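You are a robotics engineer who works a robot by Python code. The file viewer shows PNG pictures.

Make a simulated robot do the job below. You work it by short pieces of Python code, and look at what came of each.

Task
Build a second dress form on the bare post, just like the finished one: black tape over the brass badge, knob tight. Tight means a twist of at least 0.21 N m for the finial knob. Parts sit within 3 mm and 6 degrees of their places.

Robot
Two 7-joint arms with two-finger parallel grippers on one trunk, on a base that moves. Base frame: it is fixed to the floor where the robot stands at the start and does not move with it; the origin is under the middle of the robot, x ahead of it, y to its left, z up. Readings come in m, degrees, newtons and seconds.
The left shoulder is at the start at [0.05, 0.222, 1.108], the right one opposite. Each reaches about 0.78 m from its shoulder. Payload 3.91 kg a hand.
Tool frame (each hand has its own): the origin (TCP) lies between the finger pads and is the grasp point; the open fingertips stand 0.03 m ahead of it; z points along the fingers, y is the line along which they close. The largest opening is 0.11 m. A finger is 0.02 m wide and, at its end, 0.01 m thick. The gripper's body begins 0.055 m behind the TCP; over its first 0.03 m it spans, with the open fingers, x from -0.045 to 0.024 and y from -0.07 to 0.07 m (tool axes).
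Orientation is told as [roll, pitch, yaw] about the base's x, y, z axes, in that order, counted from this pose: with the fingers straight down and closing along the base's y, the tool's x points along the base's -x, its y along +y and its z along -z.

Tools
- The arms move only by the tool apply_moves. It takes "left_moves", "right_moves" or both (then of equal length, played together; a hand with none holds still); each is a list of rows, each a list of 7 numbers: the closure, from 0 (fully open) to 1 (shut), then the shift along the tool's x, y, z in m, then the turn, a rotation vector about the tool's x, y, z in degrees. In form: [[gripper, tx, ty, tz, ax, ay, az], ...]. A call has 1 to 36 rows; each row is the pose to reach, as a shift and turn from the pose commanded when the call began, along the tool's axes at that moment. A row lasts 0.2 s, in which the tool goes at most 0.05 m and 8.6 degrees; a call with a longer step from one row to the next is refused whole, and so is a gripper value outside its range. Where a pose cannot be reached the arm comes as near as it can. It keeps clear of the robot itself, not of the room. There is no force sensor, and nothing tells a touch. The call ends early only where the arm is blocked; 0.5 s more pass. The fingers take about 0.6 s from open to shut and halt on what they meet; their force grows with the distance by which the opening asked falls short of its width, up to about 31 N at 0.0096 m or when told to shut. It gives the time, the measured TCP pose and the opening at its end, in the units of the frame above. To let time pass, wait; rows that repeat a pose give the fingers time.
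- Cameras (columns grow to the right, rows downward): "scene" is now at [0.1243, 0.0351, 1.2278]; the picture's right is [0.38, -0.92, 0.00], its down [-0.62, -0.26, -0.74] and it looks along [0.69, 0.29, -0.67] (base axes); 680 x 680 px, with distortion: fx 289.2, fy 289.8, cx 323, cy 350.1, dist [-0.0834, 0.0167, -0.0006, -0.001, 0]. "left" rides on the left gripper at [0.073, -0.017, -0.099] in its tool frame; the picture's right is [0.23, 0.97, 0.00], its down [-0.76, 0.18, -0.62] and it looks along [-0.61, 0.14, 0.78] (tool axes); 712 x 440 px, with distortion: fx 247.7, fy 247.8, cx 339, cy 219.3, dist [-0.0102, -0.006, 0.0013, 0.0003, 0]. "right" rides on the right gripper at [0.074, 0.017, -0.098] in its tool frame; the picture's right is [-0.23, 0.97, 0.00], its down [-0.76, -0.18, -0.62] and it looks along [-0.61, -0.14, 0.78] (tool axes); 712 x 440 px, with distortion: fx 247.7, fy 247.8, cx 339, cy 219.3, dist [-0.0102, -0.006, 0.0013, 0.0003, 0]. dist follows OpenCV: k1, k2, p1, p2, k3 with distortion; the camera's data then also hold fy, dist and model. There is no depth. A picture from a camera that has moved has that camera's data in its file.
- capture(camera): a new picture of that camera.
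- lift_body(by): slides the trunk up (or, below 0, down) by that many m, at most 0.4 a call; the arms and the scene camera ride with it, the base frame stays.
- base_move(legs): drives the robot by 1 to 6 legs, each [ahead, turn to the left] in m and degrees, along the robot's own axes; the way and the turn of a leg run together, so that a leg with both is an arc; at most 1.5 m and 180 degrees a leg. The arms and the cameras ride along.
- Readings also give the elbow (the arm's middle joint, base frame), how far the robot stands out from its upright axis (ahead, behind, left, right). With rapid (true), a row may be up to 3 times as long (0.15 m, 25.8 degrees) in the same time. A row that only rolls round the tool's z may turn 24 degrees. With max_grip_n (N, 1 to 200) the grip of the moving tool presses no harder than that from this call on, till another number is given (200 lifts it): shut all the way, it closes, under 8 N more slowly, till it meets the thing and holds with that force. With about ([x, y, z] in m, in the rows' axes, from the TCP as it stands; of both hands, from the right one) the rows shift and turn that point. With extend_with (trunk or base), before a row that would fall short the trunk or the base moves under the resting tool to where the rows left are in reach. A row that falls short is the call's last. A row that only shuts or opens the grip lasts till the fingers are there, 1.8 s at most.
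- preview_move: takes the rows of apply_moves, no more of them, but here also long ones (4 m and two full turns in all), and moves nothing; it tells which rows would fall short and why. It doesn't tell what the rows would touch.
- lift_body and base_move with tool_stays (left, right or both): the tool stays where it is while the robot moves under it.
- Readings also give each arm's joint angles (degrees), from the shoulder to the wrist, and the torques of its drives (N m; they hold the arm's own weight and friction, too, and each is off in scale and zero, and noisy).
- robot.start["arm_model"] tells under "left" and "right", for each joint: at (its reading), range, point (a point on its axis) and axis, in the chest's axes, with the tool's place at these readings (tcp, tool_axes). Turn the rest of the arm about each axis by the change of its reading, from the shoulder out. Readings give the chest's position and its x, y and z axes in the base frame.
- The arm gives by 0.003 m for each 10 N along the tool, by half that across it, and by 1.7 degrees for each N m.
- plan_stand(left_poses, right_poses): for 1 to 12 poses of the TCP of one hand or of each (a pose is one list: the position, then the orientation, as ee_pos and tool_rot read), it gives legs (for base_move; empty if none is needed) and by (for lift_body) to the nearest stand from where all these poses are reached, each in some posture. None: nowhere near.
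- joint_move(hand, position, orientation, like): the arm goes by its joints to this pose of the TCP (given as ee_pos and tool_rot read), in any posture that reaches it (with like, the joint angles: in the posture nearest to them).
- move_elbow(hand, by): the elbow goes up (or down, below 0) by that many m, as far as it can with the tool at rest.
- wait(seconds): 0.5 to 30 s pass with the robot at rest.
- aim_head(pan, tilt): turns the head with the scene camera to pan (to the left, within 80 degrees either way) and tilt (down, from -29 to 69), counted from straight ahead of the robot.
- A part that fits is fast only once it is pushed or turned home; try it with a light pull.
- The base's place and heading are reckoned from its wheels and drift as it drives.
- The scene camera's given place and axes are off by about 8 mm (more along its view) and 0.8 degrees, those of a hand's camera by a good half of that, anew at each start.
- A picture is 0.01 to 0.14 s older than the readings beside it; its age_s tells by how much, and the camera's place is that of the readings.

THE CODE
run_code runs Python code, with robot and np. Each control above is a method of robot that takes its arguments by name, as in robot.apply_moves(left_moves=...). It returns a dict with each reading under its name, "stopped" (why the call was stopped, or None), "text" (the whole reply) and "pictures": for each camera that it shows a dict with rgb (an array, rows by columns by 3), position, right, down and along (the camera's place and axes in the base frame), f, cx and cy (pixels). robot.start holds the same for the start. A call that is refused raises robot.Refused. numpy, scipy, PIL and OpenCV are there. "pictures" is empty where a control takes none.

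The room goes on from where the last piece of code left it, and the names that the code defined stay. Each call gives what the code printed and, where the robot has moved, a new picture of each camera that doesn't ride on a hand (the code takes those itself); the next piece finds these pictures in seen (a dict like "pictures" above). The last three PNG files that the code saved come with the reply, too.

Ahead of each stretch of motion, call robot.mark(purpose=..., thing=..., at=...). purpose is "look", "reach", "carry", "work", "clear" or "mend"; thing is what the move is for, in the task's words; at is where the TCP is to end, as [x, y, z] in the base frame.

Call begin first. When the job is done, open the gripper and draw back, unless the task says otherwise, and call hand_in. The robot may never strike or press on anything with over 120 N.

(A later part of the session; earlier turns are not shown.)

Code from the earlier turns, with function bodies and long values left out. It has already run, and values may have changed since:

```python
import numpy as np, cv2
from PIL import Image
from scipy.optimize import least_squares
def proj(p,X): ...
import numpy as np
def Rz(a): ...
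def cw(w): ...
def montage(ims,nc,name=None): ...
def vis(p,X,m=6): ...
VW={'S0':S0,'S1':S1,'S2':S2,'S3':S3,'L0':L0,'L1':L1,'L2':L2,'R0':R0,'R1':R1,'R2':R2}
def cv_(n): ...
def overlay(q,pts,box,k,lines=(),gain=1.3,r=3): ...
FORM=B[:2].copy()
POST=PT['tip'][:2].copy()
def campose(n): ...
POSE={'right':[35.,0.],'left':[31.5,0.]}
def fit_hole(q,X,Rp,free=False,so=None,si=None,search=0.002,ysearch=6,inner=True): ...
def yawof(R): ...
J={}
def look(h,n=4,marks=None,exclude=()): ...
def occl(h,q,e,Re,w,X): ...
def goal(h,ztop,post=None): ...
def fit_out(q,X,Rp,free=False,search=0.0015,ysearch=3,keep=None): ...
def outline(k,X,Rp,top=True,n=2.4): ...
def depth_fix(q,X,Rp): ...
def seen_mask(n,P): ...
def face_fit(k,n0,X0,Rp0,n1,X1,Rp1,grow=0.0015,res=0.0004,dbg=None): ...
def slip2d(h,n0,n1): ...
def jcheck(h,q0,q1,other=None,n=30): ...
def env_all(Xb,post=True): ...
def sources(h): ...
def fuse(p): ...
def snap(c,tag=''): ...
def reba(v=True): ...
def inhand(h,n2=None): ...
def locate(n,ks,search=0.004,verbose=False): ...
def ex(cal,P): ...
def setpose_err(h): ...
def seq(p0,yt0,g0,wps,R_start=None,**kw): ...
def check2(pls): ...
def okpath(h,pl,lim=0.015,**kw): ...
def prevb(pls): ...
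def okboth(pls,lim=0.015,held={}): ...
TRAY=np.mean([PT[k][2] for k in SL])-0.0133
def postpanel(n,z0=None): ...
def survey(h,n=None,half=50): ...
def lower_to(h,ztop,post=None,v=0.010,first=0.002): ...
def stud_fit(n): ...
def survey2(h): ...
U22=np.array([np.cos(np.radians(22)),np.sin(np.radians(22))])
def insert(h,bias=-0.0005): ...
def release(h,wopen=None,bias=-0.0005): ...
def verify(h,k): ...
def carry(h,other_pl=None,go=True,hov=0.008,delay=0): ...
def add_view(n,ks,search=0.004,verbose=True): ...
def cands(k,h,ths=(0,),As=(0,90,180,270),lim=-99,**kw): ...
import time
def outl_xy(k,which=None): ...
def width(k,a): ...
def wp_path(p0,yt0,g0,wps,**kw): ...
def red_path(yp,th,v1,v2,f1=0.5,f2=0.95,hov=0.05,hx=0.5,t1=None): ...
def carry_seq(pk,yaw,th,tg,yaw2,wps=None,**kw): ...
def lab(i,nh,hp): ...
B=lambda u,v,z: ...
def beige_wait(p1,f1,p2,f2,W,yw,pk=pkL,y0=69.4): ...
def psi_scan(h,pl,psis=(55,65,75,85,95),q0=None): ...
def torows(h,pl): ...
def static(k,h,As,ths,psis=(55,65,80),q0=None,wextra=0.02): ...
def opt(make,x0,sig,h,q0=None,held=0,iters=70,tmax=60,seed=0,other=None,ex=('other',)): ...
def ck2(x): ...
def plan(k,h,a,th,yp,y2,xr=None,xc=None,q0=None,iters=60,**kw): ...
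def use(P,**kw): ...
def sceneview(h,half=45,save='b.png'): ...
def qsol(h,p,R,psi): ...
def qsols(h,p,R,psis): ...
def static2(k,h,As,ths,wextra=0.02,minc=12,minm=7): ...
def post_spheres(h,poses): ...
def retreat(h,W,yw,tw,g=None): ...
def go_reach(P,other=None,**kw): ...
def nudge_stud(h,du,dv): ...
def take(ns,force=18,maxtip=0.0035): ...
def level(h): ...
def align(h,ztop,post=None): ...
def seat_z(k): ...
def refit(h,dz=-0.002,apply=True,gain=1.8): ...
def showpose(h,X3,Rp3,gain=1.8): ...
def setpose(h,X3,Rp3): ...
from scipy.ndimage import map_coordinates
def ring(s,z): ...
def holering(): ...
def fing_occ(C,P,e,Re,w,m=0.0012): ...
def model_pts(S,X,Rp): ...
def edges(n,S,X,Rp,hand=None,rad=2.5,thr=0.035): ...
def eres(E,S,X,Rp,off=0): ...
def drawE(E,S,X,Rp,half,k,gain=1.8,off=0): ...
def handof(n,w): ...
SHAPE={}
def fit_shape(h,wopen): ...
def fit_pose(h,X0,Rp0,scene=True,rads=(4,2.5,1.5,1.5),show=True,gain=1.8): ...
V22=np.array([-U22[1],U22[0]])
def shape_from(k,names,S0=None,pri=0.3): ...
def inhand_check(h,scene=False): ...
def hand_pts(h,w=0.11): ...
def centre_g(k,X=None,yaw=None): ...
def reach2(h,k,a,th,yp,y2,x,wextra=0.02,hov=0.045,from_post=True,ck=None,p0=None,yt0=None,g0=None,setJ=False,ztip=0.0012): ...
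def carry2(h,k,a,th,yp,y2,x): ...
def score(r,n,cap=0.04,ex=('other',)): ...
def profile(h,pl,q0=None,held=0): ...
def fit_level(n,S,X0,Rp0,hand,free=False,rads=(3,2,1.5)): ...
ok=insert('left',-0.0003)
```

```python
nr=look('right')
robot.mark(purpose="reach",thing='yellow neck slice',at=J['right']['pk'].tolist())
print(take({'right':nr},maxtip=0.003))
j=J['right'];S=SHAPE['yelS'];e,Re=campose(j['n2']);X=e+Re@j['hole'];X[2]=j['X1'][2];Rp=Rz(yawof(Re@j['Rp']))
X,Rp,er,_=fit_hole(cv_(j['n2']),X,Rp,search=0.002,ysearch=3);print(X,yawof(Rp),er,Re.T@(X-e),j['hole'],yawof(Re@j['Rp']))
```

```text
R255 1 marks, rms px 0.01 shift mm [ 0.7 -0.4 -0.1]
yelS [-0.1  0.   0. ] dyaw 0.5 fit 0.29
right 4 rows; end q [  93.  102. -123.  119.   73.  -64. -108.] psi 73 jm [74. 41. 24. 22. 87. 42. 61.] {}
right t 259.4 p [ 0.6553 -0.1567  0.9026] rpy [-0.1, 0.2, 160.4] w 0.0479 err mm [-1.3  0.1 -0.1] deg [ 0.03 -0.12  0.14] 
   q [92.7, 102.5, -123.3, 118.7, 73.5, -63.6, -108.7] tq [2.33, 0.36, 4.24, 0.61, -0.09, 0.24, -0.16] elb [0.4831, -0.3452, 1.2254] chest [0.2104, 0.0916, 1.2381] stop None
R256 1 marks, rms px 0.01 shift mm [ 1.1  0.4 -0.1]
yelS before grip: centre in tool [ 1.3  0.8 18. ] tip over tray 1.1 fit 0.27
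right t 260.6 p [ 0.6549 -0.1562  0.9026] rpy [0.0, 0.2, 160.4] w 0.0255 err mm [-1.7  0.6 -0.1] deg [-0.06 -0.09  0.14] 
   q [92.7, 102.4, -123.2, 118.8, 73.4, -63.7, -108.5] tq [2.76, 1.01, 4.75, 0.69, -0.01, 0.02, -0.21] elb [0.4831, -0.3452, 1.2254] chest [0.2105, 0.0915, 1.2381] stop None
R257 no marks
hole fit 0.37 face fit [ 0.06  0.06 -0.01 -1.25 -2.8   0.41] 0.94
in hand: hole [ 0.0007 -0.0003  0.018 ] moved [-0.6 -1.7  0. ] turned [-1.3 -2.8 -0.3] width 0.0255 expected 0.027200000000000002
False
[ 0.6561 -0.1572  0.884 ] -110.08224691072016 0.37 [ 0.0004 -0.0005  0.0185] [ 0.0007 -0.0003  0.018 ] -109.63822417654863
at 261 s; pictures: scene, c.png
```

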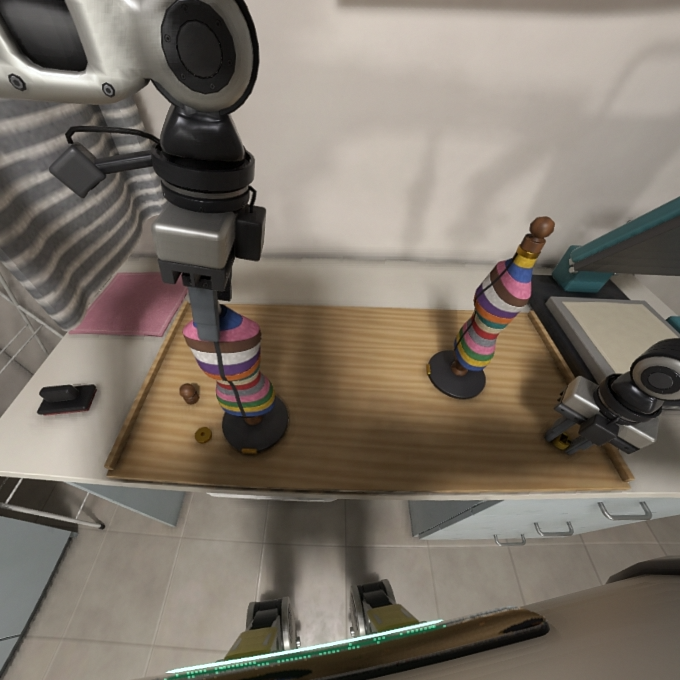

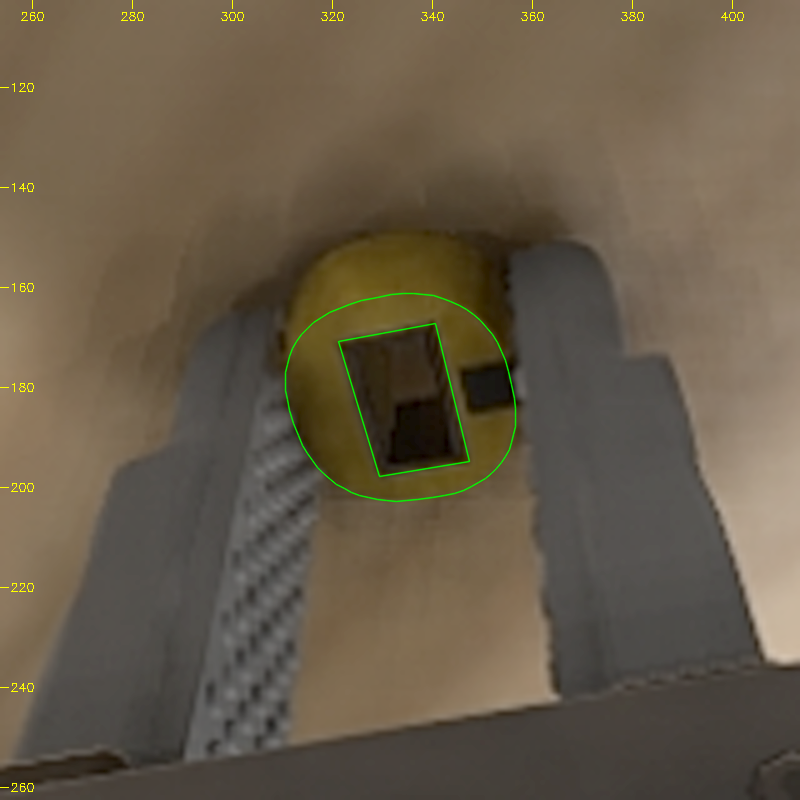

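```python
j['hole']=Re.T@(X-e);j['Rp']=Re.T@Rp
plL=retreat('left',B(0.505,0.32,1.225),-46,15,cw(0.045))
ok=carry('right',{'left':plL},delay=0);print(ok)
if ok:
    POSE['left']=[-46,15];survey('right')
```

```text
right 23 rows; end q [116.   0. -90.  82. 116. -94.   2.] psi 72 jm [52. 23. 27. 11. 47.  5. 59.] {'form/hand': (40, 7), 'post/hand': (44, 16), 'stack/hand': (46, 22), 'form/held': (69, 8), 'other': (-65, 16)}
left 8 rows; end q [129.  73. -98. 120. 123. -96. -25.] psi 97 jm [ 41.  45.  47.  24.  41.  16. 147.] {'shirt/hand': (58, 6), 'stack/hand': (14, 0), 'post/hand': (51, 3)}
between arms mm 98
preview: every row is in reach
right t 265.5 p [0.4877 0.352  1.2048] rpy [-0.2, 0.0, 112.5] w 0.0255 err mm [ 1.  -1.1 -1.2] deg [ 0.22 -0.08 -0.  ] 
   q [119.6, 0.3, -94.3, 82.2, 119.6, -90.4, -0.2] tq [11.22, 3.98, 5.01, -3.26, -0.03, -0.03, -0.22] elb [0.5789, 0.0812, 1.3803] chest [0.2106, 0.0915, 1.2384] stop None
left t 265.5 p [0.3541 0.482  1.2254] rpy [-0.1, -14.7, -46.1] w 0.045 err mm [-2.7  2.3  0.4] deg [ 0.15  0.28 -0.13] 
   q [124.7, 73.1, -92.2, 120.1, 122.0, -97.8, -24.3] tq [6.07, -3.62, 5.19, -1.66, 0.15, 0.33, -0.01] elb [0.0661, 0.5915, 1.299] chest [0.2106, 0.0915, 1.2384] stop None
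True
R258 no marks
slip px [0 0] 0.73
hole [0.4888 0.3516 1.1864] post-hole mm [-1.49  1.25] yaw err -0.0 tilt [-0.1 -0.1]
S259 no marks
post edges [np.float64(-0.0011), array([0.9903, 0.139 ]), np.float64(0.0114), np.float64(0.0103)]
at 265 s; pictures: scene, a.png
```

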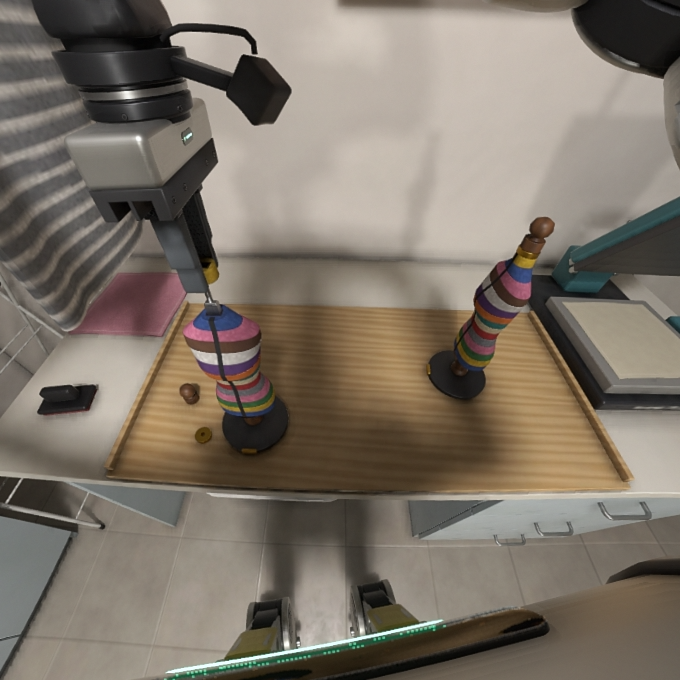

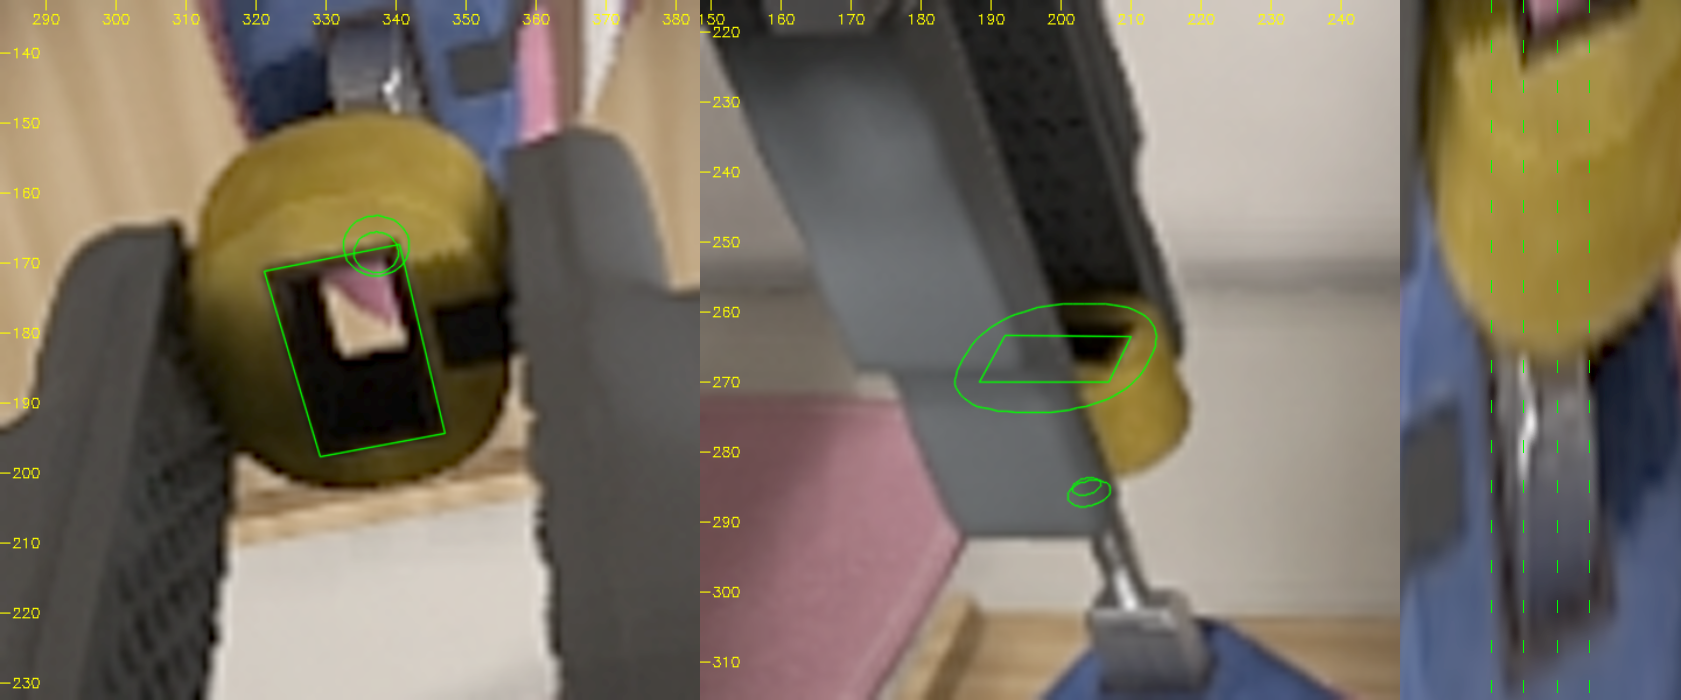

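```python
lower_to('right',1.1605,POST-0.0002*U22-0.0007*V22);n=survey2('right')
```

```text
correction mm [ -1.4   0.6 -25.9] deg [-0.1  0.1  0. ]
right t 266.8 p [0.4859 0.3532 1.1803] rpy [-0.5, 0.0, 112.4] w 0.0255 err mm [ 0.5 -0.5  0.1] deg [ 0.47 -0.46 -0.11] 
   q [117.4, 0.4, -95.5, 84.8, 117.4, -87.7, 1.5] tq [10.88, 2.58, 5.21, -2.09, 0.42, -0.01, -0.15] elb [0.5856, 0.084, 1.3718] chest [0.2107, 0.0916, 1.2384] stop None
R260 no marks
slip px [0 0] 0.93 hole [0.4869 0.3529 1.1623] stud-model mm [-0.   0.1] 1.14 stud-hole (along,across) [ 0.41 -0.11] yaw err -0.0 tilt [-0.3 -0.3]
at 267 s; pictures: scene, a.png
```

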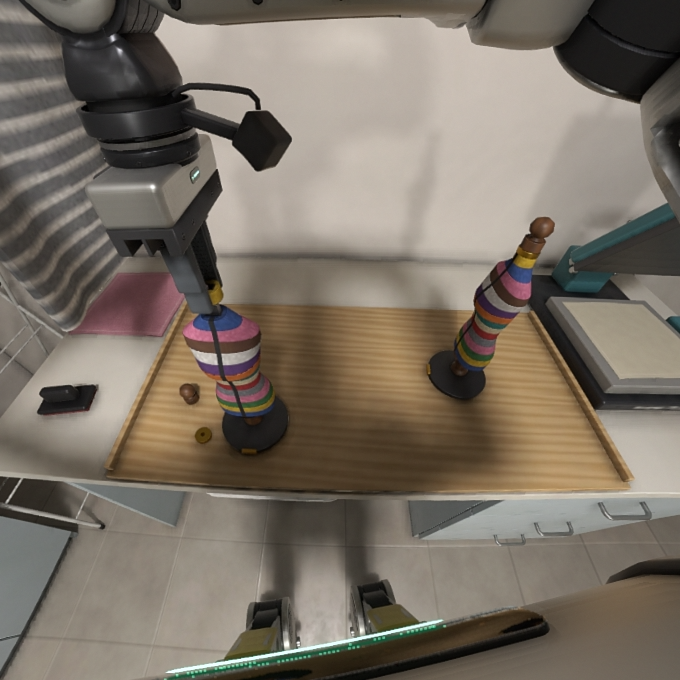

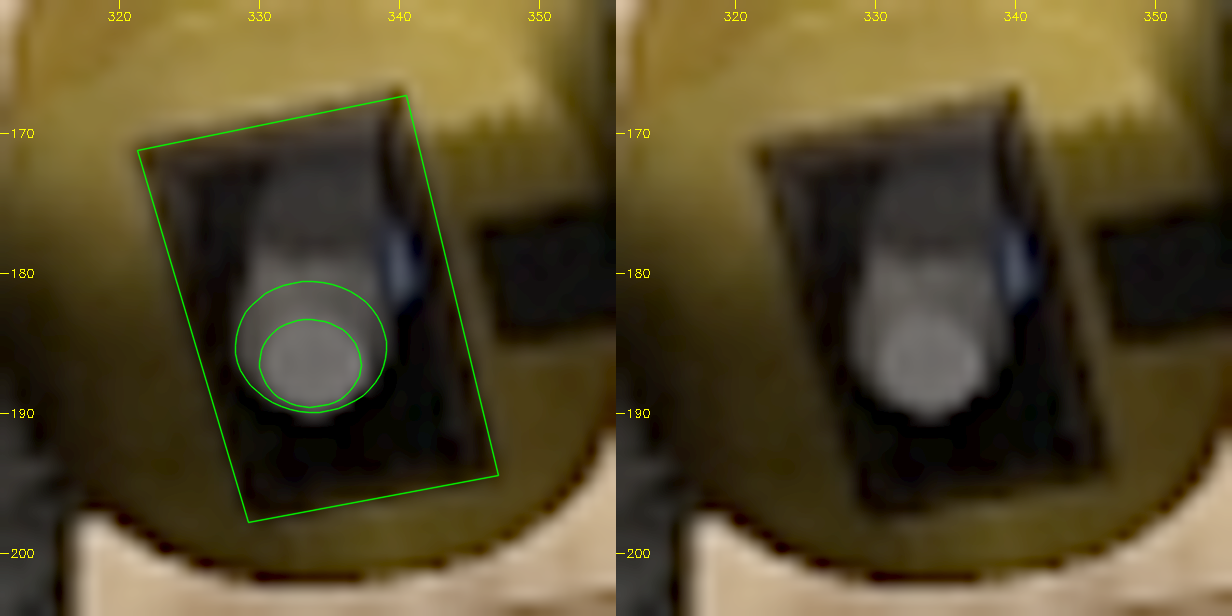

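```python
ok=insert('right',0.0);print(ok)
if ok: release('right',bias=0)
```

```text
correction mm [0.5 0.2 0. ]
right t 268.0 p [0.4867 0.355  1.163 ] rpy [0.3, 0.4, 112.5] w 0.0255 err mm [ 0.8  1.1 -0.6] deg [ 0.1  -0.15 -0.06] 
   q [115.5, 0.1, -96.5, 85.0, 116.4, -86.8, 1.6] tq [11.42, 3.3, 4.45, -2.04, 0.02, -0.47, -0.16] elb [0.5894, 0.0863, 1.3646] chest [0.2104, 0.0918, 1.2384] stop None
R261 no marks
on post: top z 1.1454 slip px [0 0] corr 0.93
True
right t 268.8 p [0.4874 0.3531 1.1635] rpy [0.3, 0.5, 112.5] w 0.0476 err mm [ 1.5 -0.8 -0.1] deg [ 0.   -0.19 -0.06] 
   q [115.4, 0.3, -96.5, 85.3, 116.4, -86.7, 1.7] tq [11.7, 3.5, 5.33, -2.85, -0.01, -0.06, -0.18] elb [0.5896, 0.0824, 1.3642] chest [0.2105, 0.0914, 1.2384] stop None
R262 no marks
S263 no marks
seat: off mm [ 0.4 -0.1 -1.3] tilt/yaw [ 4.  -1.9 -2.9] corr 0.72 top z 1.1425
at 269 s; pictures: scene, b.png, a.png
```

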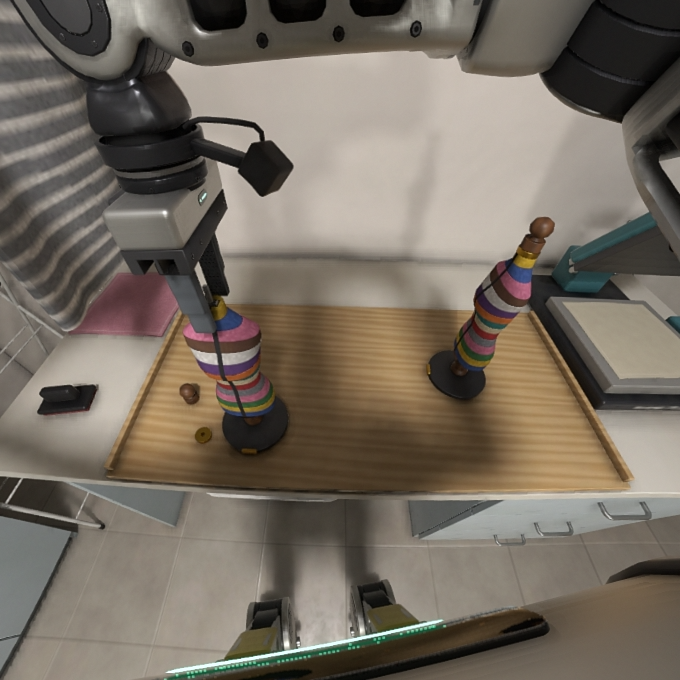

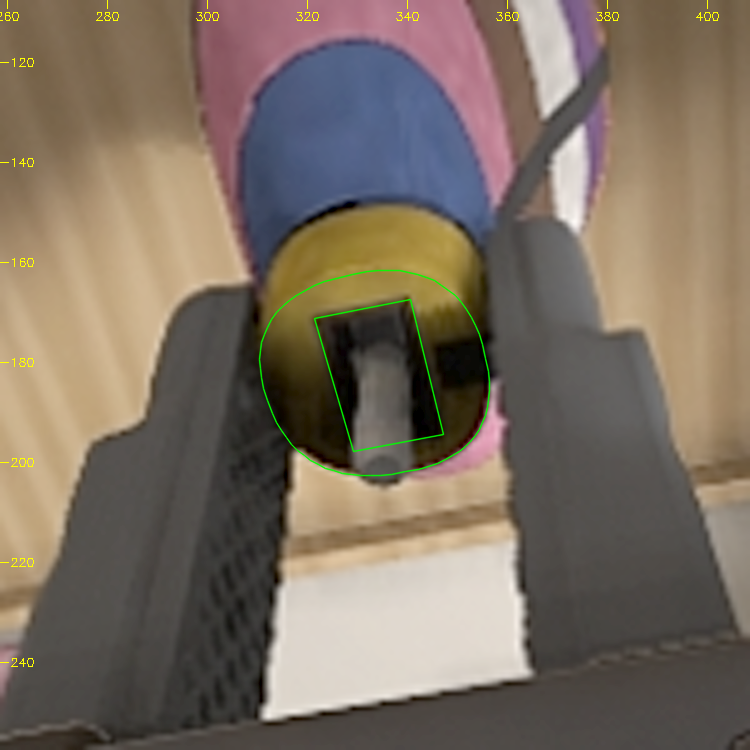

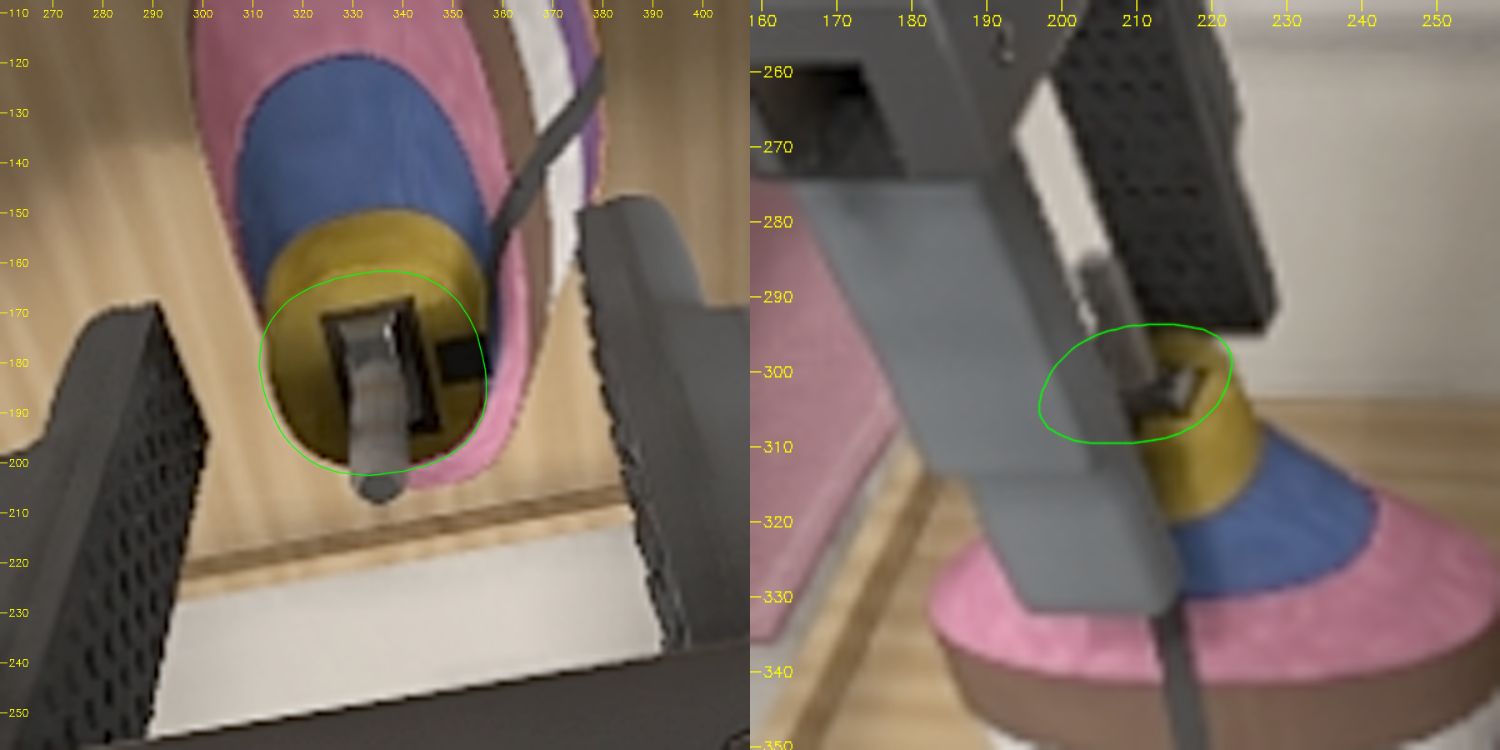

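```python
nl=look('left',6);Image.fromarray(cv_(nl)['rgb']).resize((1424,880)).save('b.png')
def best_views(X,nmax=12,cams=('left','right')):
    out=[]
    for n in VW:
        if VW[n]['cam'] not in cams: continue
        try: q=cv_(n)
        except Exception: continue
        if not vis(q,X,25): continue
        if VW[n]['cam']!='scene':
            e,Re=campose(n)
            if occl(VW[n]['cam'],q,e,Re,0.06,X): continue
        d=X-q['position'];out.append((round(np.linalg.norm(d),3),n,round(np.degrees(np.arcsin(-d[2]/np.linalg.norm(d)))),round(np.degrees(np.arctan2(d[1],d[0])))))
    return sorted(out)[:nmax]
CAP=np.array([0.425,0.418,0.878]);KNOB=np.array([0.477,0.483,0.895])
for X in(CAP,KNOB): print(best_views(X,20))
print(best_views(np.r_[FORM,1.17],14))
```

```text
L264 no marks
[(np.float64(0.354), 'L181', 66, 172), (np.float64(0.356), 'R16', 75, 89), (np.float64(0.359), 'R10', 73, 90), (np.float64(0.359), 'R11', 73, 90), (np.float64(0.367), 'R220', 78, 103), (np.float64(0.386), 'L180', 68, 172), (np.float64(0.388), 'L253', 83, 134), (np.float64(0.394), 'L252', 83, 134), (np.float64(0.399), 'R15', 77, 88), (np.float64(0.401), 'R9', 75, 91), (np.float64(0.405), 'R219', 79, 103), (np.float64(0.41), 'L178', 70, 172), (np.float64(0.414), 'L251', 83, 135), (np.float64(0.414), 'R14', 78, 87), (np.float64(0.417), 'R8', 76, 90), (np.float64(0.421), 'R7', 76, 91), (np.float64(0.424), 'R218', 79, 105), (np.float64(0.433), 'L176', 71, 173), (np.float64(0.441), 'L249', 84, 134), (np.float64(0.452), 'R216', 80, 103)]
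[(np.float64(0.123), 'L115', 50, 141), (np.float64(0.123), 'L116', 50, 142), (np.float64(0.136), 'L137', 52, 35), (np.float64(0.136), 'L139', 52, 35), (np.float64(0.156), 'L114', 60, 143), (np.float64(0.171), 'L134', 61, 36), (np.float64(0.364), 'R200', 62, 59), (np.float64(0.367), 'R16', 63, 71), (np.float64(0.382), 'L253', 75, 80), (np.float64(0.387), 'L252', 75, 79), (np.float64(0.397), 'R199', 64, 59), (np.float64(0.406), 'R15', 66, 70), (np.float64(0.407), 'L251', 76, 80), (np.float64(0.409), 'R3', 36, 118), (np.float64(0.415), 'R197', 65, 60), (np.float64(0.421), 'R14', 67, 70), (np.float64(0.434), 'L249', 77, 78), (np.float64(0.439), 'R195', 67, 60), (np.float64(0.456), 'L264', 63, -16), (np.float64(0.477), 'R6', 68, 72)]
[]
at 269 s; pictures: b.png
```

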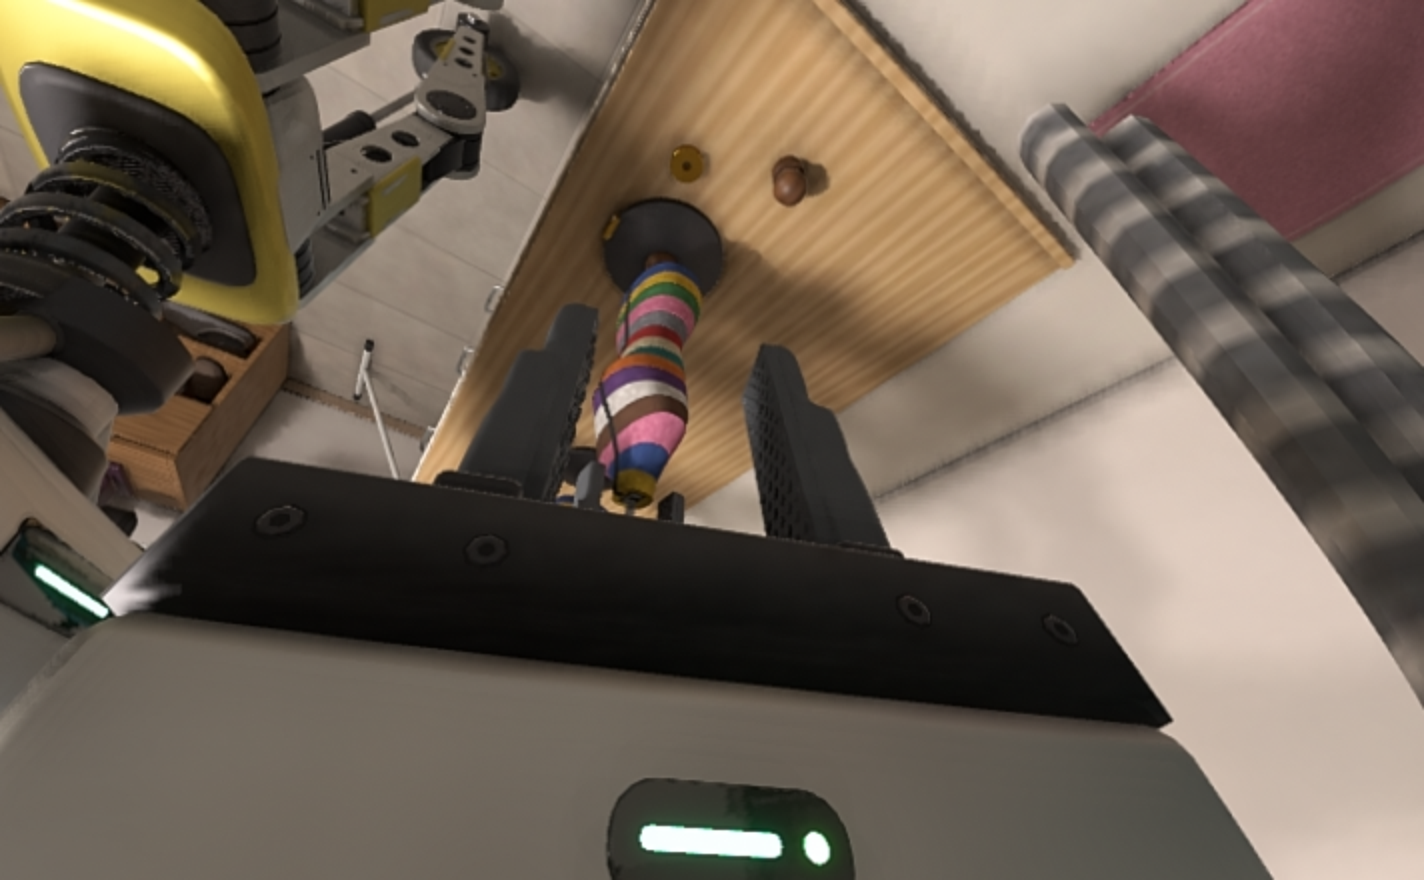

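```python
def cropat(n,X,half,size=420,curves=(),gain=1.4):
    q=cv_(n);u,v=proj(q,X)[0].round().astype(int);u0,v0=max(0,u-half),max(0,v-half);k=max(2,int(np.ceil(size/(2*half))))
    im=overlay(q,[],(u0,v0,u0+2*half,v0+2*half),k,list(curves),gain=gain);im=cv2.resize(np.array(im),(size,size));cv2.putText(im,n,(size-70,size-10),0,0.6,(255,255,255),2);return im
ns=look('scene',8)
ims=[cropat(n,KNOB,h_) for n,h_ in[('L115',60),('L137',60),('L114',50),('L134',50),('R200',20),('R3',20),('L264',20),(ns,16)]]
montage(ims,4,'a.png')
ims=[cropat(n,CAP,h_) for n,h_ in[('L181',16),('R16',16),('R162',16),('L264',16),('R3',16),(ns,14),('L149',16)]]+[cropat(ns,np.r_[FORM,1.165],30)]
montage(ims,4,'b.png')
```

```text
S265 no marks
at 269 s; pictures: a.png, b.png
```

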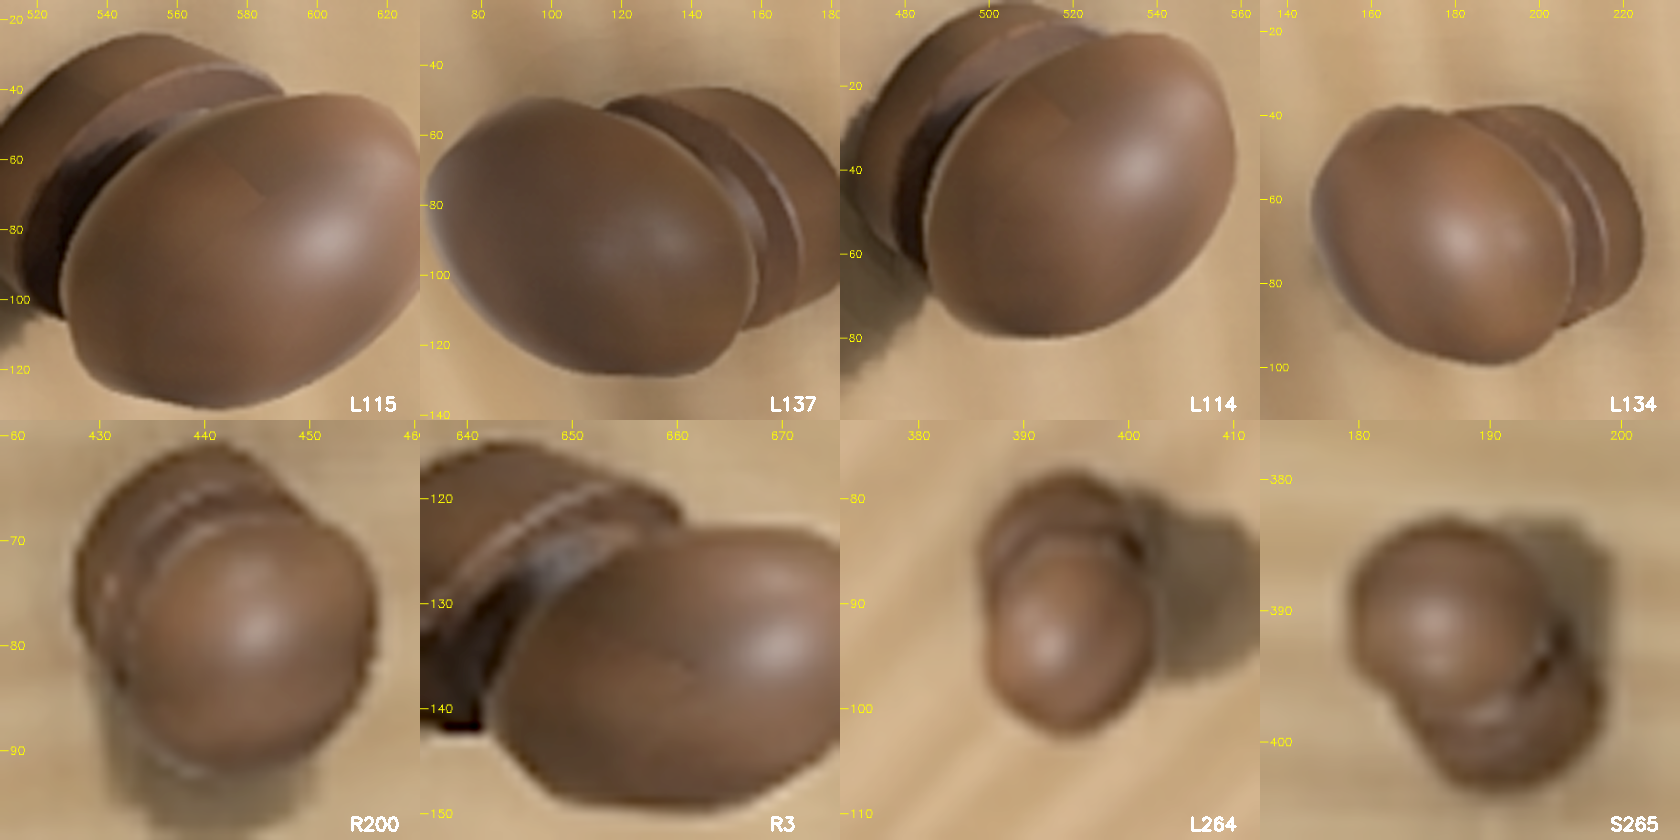

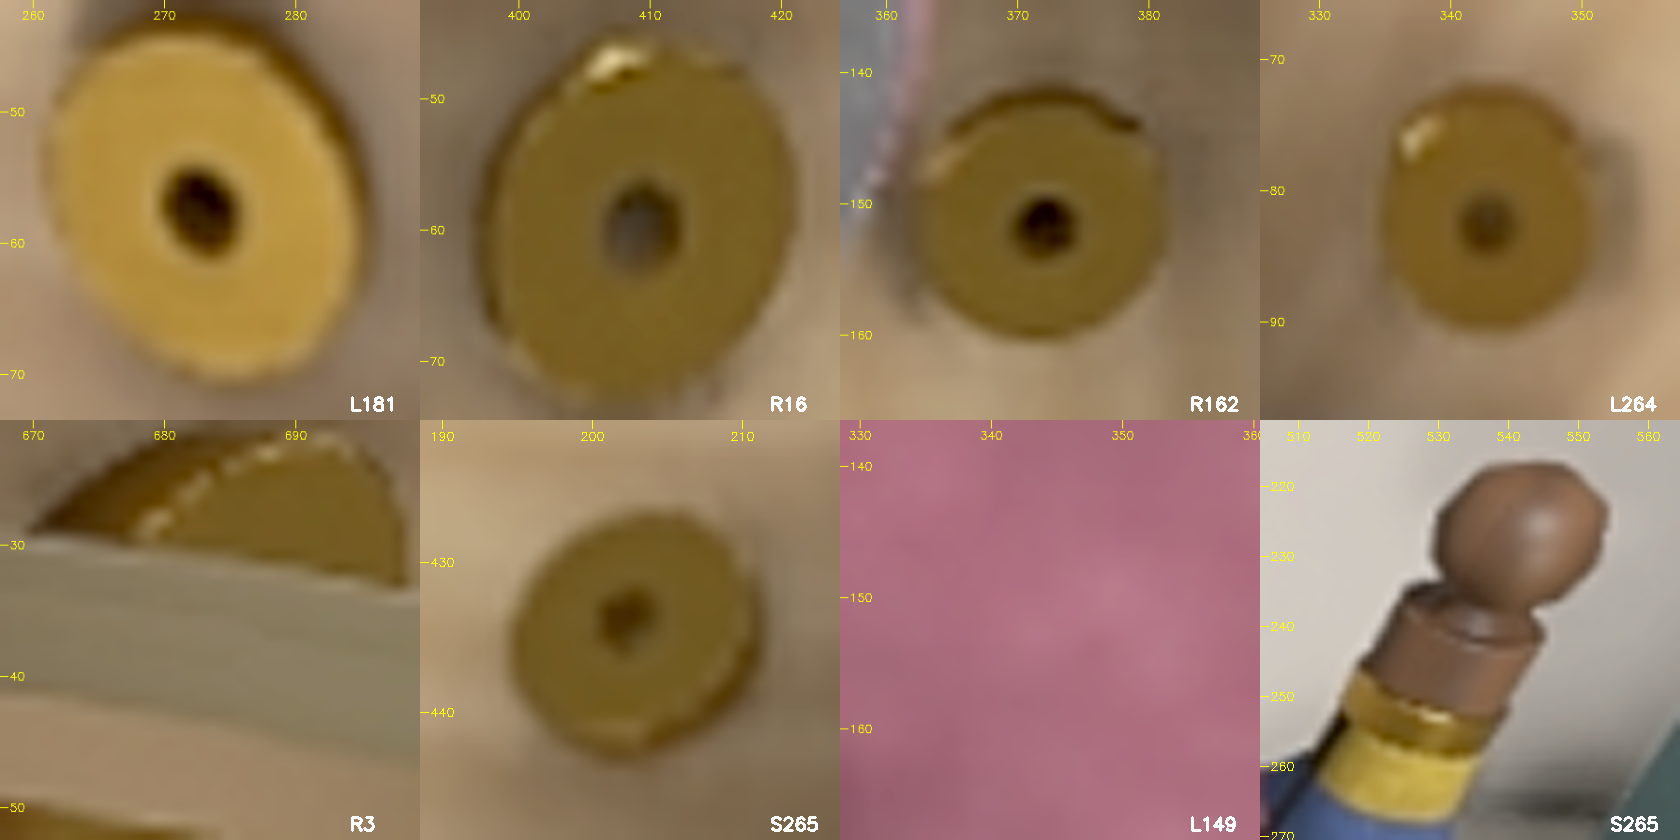

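```python
def rays(q,uv):
    K=np.array([[q['f'],0,q['cx']],[0,q.get('fy',q['f']),q['cy']],[0,0,1.]]);xy=cv2.undistortPoints(np.array(uv,float).reshape(-1,1,2),K,np.array(q['dist'],float)).reshape(-1,2)
    d=xy[:,:1]*q['right']+xy[:,1:]*q['down']+q['along'];return d/np.linalg.norm(d,axis=1)[:,None]
q=cv_(nl);t=np.array([[0.477,0.483,0.9],[0.3,0.4,0.9]]);d=rays(q,proj(q,t));print(np.linalg.norm(np.cross(d,t-q['position']),axis=1))
def sd_prof(r,z,prof):
    P=np.vstack([[[-0.02,prof[0,1]]],prof,[[-0.02,prof[-1,1]]]]);a,b=P[:-1],P[1:];p=np.stack([r,z],-1)[...,None,:];ab=b-a;t=np.clip(((p-a)*ab).sum(-1)/((ab*ab).sum(-1)+1e-12),0,1);dd=np.linalg.norm(p-a-t[...,None]*ab,axis=-1).min(-1)
    ins=(r<np.interp(z,np.maximum.accumulate(prof[:,1]),prof[:,0],left=-1,right=-1));return np.where(ins,-dd,dd)
def sil_res(C,d,X,R,prof):
    c=R.T@(C-X);dl=d@R;t0=(dl*(np.array([0,0,prof[:,1].mean()])-c)).sum(1);ts=np.linspace(-0.026,0.026,79);P=c+dl[:,None]*(t0[:,None]+ts)[...,None]
    s=sd_prof(np.hypot(P[...,0],P[...,1]),P[...,2],prof);i=s.argmin(1);tb=t0+ts[i];P=c+dl[:,None]*(tb[:,None]+np.linspace(-.0007,.0007,11))[...,None]
    return sd_prof(np.hypot(P[...,0],P[...,1]),P[...,2],prof).min(1)
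def sil_contour(q,X,R,prof,step=1.5):
    t=np.linspace(0,2*np.pi,48,endpoint=False);rg=[proj(q,np.c_[r*np.cos(t),r*np.sin(t),np.full(48,z)]@R.T+X) for r,z in prof];A=np.vstack(rg);o=np.floor(A.min(0))-3;k=8;sz=((A.max(0)-o+4)*k).astype(int);M=np.zeros((sz[1],sz[0]),np.uint8)
    for a,b in zip(rg[:-1],rg[1:]): cv2.fillConvexPoly(M,cv2.convexHull(((np.vstack([a,b])-o)*k).round().astype(np.int32)),1)
    c=max(cv2.findContours(M,cv2.RETR_EXTERNAL,cv2.CHAIN_APPROX_NONE)[0],key=len)[:,0].astype(float);tg=np.roll(c,-8,0)-np.roll(c,8,0);tg/=np.linalg.norm(tg,axis=1)[:,None]+1e-9;st=max(1,int(step*k))
    return c[::st]/k+o,tg[::st],c/k+o
def sil_edges(n,X,R,prof,rad,hand=None,zmin=None,thr=0.04,step=1.5):
    q=cv_(n);uv,d,_=sil_contour(q,X,R,prof,step);nn=np.c_[-d[:,1],d[:,0]];I=np.sqrt(q['rgb'].astype(float)+10)/5;ts=np.arange(-rad-.5,rad+.51,0.25);G=[]
    for o in(-.7,0,.7):
        pts=uv[:,None]+ts[None,:,None]*nn[:,None]+o*d[:,None];G.append(np.stack([map_coordinates(I[...,c],[pts[...,1],pts[...,0]],order=3,mode='nearest') for c in range(3)],-1))
    G=np.mean(G,0);g=np.linalg.norm(G[:,4:]-G[:,:-4],axis=2);tm=ts[2:-2];i=(g*np.exp(-0.5*(tm/(rad*0.9))**2)).argmax(1);ii=np.clip(i,1,len(tm)-2);r=np.arange(len(uv))
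    a,b,c=g[r,ii-1],g[r,ii],g[r,ii+1];t=tm[ii]+0.25*np.clip(0.5*(a-c)/(a-2*b+c-1e-9),-1,1);ok=(i>0)&(i<len(tm)-1)&(b>thr);uv=uv+t[:,None]*nn;H,W=q['rgb'].shape[:2];ok&=(uv>2).all(1)&(uv[:,0]<W-3)&(uv[:,1]<H-3)
    D=rays(q,uv);tt=(D*(X+R[:,2]*prof[:,1].mean()-q['position'])).sum(1);P=q['position']+D*tt[:,None]
    if hand is not None: ok&=~fing_occ(q['position'],P+D*0.004,*hand)
    if zmin is not None: ok&=((P-X)@R[:,2])>zmin
    return dict(q=q,n=n,uv=uv[ok],d=D[ok],w=np.minimum(1,b[ok]/0.2),sc=q['f']/np.linalg.norm(X-q['position']))
def sil_draw(E,X,R,prof,size=420,mar=1.25,gain=1.4):
    q=E['q'];c=sil_contour(q,X,R,prof)[2];m=(c.max(0)+c.min(0))/2;half=int((c.max(0)-c.min(0)).max()/2*mar)+3;u0,v0=np.maximum(0,(m-half).astype(int));k=size/(2*half)
    im=cv2.warpAffine(np.clip(q['rgb']*float(gain),0,255).astype(np.uint8),np.array([[k,0,-k*u0],[0,k,-k*v0]]),(size,size),flags=cv2.INTER_CUBIC)
    cv2.polylines(im,[((c-[u0,v0])*k).round().astype(np.int32)],True,(0,255,0),1)
    for p in (E['uv']-[u0,v0])*k: cv2.circle(im,tuple(p.round().astype(int).tolist()),1,(255,255,0),-1)
    cv2.putText(im,E['n'],(size-70,size-10),0,0.6,(255,255,255),2);return im
P0=np.array([[12.5,0],[13,0.7],[13,14.3],[12,15],[6,19],[11,23.5],[13.2,29],[11.5,36],[6,40.8],[0.3,42]])
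I3=np.eye(3);KV=['L115','L137','L114','L134','R200','L264',ns];z0=np.r_[477,483,P0.ravel(),734,36,1153,np.zeros(3*len(KV))];z=z0.copy();NP=len(P0)*2
def unpack(z): return np.r_[z[:2]*1e-3,TRAY],z[2:2+NP].reshape(-1,2)*1e-3,z[2+NP:5+NP]*1e-3,z[5+NP:].reshape(-1,3)*1e-3
wp=np.r_[0,0,np.tile([0.5,0.5],len(P0)),0.05,0.05,0.05,np.full(3*len(KV),3.0)];wp[3]=50
t0=time.time()
for rad in(5,2.5,1.5):
    X,prof,XF,of=unpack(z);Es=[sil_edges(n,X+o,I3,prof,rad if n[0]=='L' and n!='L264' else min(rad,2),step=5 if n[0]=='L' and n!='L264' else 2) for n,o in zip(KV,of)];EF=sil_edges(ns,XF,I3,prof,min(rad,2.5),zmin=0.002)
    def f(z):
        X,prof,XF,of=unpack(z);return np.r_[np.concatenate([sil_res(E['q']['position'],E['d'],X+o,I3,prof)*E['w']*min(E['sc'],1500) for E,o in zip(Es,of)]),sil_res(EF['q']['position'],EF['d'],XF,I3,prof)*EF['w']*EF['sc']*2,(z-z0)*wp]
    s=least_squares(f,z,loss='soft_l1',f_scale=0.5,diff_step=None,x_scale=1.0,max_nfev=8);z=s.x;print(rad,round(time.time()-t0),np.median(abs(s.fun)).round(2))
X,prof,XF,of=unpack(z);print(X,XF,(prof*1e3).round(1).tolist(),(of*1e3).round(1).tolist())
KPROF=prof;KX=X
montage([sil_draw(E,X+o,I3,prof) for E,o in zip(Es,of)]+[sil_draw(EF,XF,I3,prof)],4,'a.png')
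```

```text
[0. 0.]
5 10 0.2
2.5 20 0.11
1.5 30 0.1
[0.4767 0.4857 0.8709] [0.7345 0.0366 1.1532] [[11.7, 0.0], [12.8, 0.9], [12.8, 14.1], [11.6, 14.8], [6.9, 18.2], [11.5, 22.9], [13.8, 29.2], [11.0, 37.1], [5.7, 40.6], [0.5, 42.8]] [[0.1, 0.1, 0.1], [-0.1, 0.1, -0.0], [0.1, 0.1, 0.0], [0.1, 0.0, 0.1], [-0.1, -0.1, -0.1], [-0.0, -0.3, 0.0], [0.0, -0.1, -0.0]]
at 269 s; pictures: a.png
```

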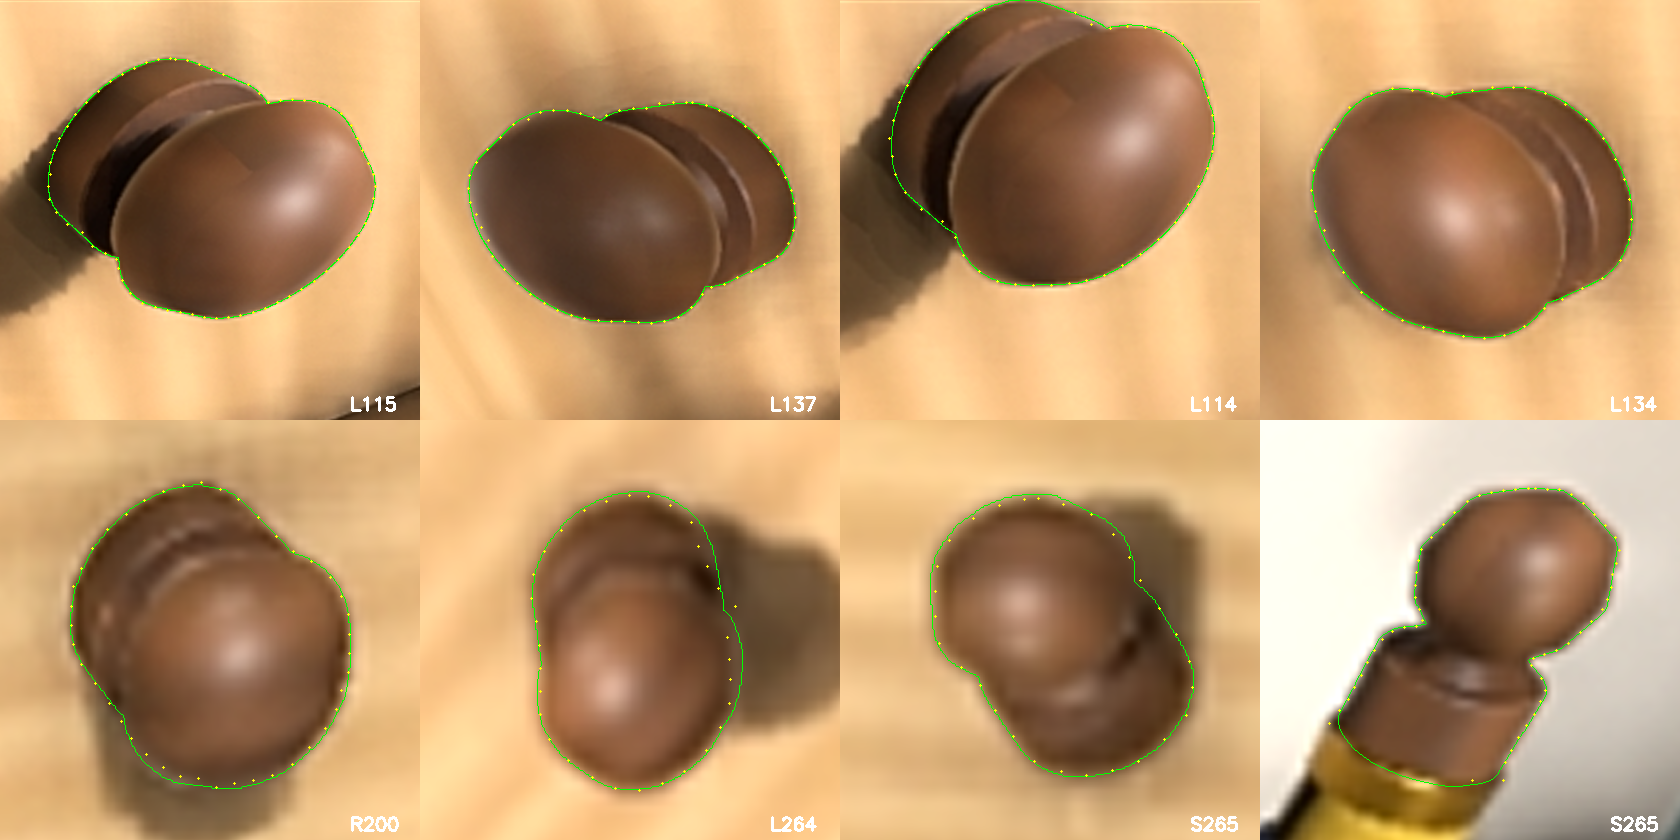

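```python
CV=['L181','R16','R162','L264','R220','L253',ns];C0=np.array([[13,0],[13,6.8],[11.8,8],[3.5,8]])
z0=np.r_[425,418,13,8,np.zeros(3*len(CV))];z=z0.copy()
def cprof(r,t): return np.array([[r-0.3,0],[r,0.3],[r,t-1.2],[r-1.2,t],[3.5,t]])*1e-3
def unp(z): return np.r_[z[:2]*1e-3,TRAY],cprof(z[2],z[3]),z[4:].reshape(-1,3)*1e-3
for rad in(3,2,1.5):
    X,prof,of=unp(z);Es=[sil_edges(n,X+o,I3,prof,rad,step=1.5,thr=0.02) for n,o in zip(CV,of)]
    f=lambda z:np.r_[np.concatenate([sil_res(E['q']['position'],E['d'],unp(z)[0]+o,I3,unp(z)[1])*E['w']*E['sc'] for E,o in zip(Es,unp(z)[2])]),(z-z0)*np.r_[0,0,0,0.3,np.full(3*len(CV),2.0)]]
    s=least_squares(f,z,loss='soft_l1',f_scale=0.5,max_nfev=10);z=s.x
X,prof,of=unp(z);print(X,z[2:4],(of*1e3).round(1).tolist());CX=X;CPROF=prof
montage([sil_draw(E,X+o,I3,prof) for E,o in zip(Es,of)]+[cropat('R220',np.r_[POST,1.155],24)],4,'a.png')
montage([cropat(n,np.r_[POST,1.155],hf,size=560) for n,hf in[('R174',26),('R211',34),('L181',40),('L233',40),('R200',40),('R190',34)]],3,'b.png')
```

```text
[0.4256 0.4191 0.8709] [13.6564  8.347 ] [[-1.7, 0.4, 0.1], [-0.1, -0.0, 0.0], [-0.0, 0.0, 0.0], [0.2, -0.8, 0.1], [-0.0, 0.3, 0.1], [1.2, -0.1, -0.0], [-0.0, -0.1, -0.0]]
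at 269 s; pictures: a.png, b.png
```

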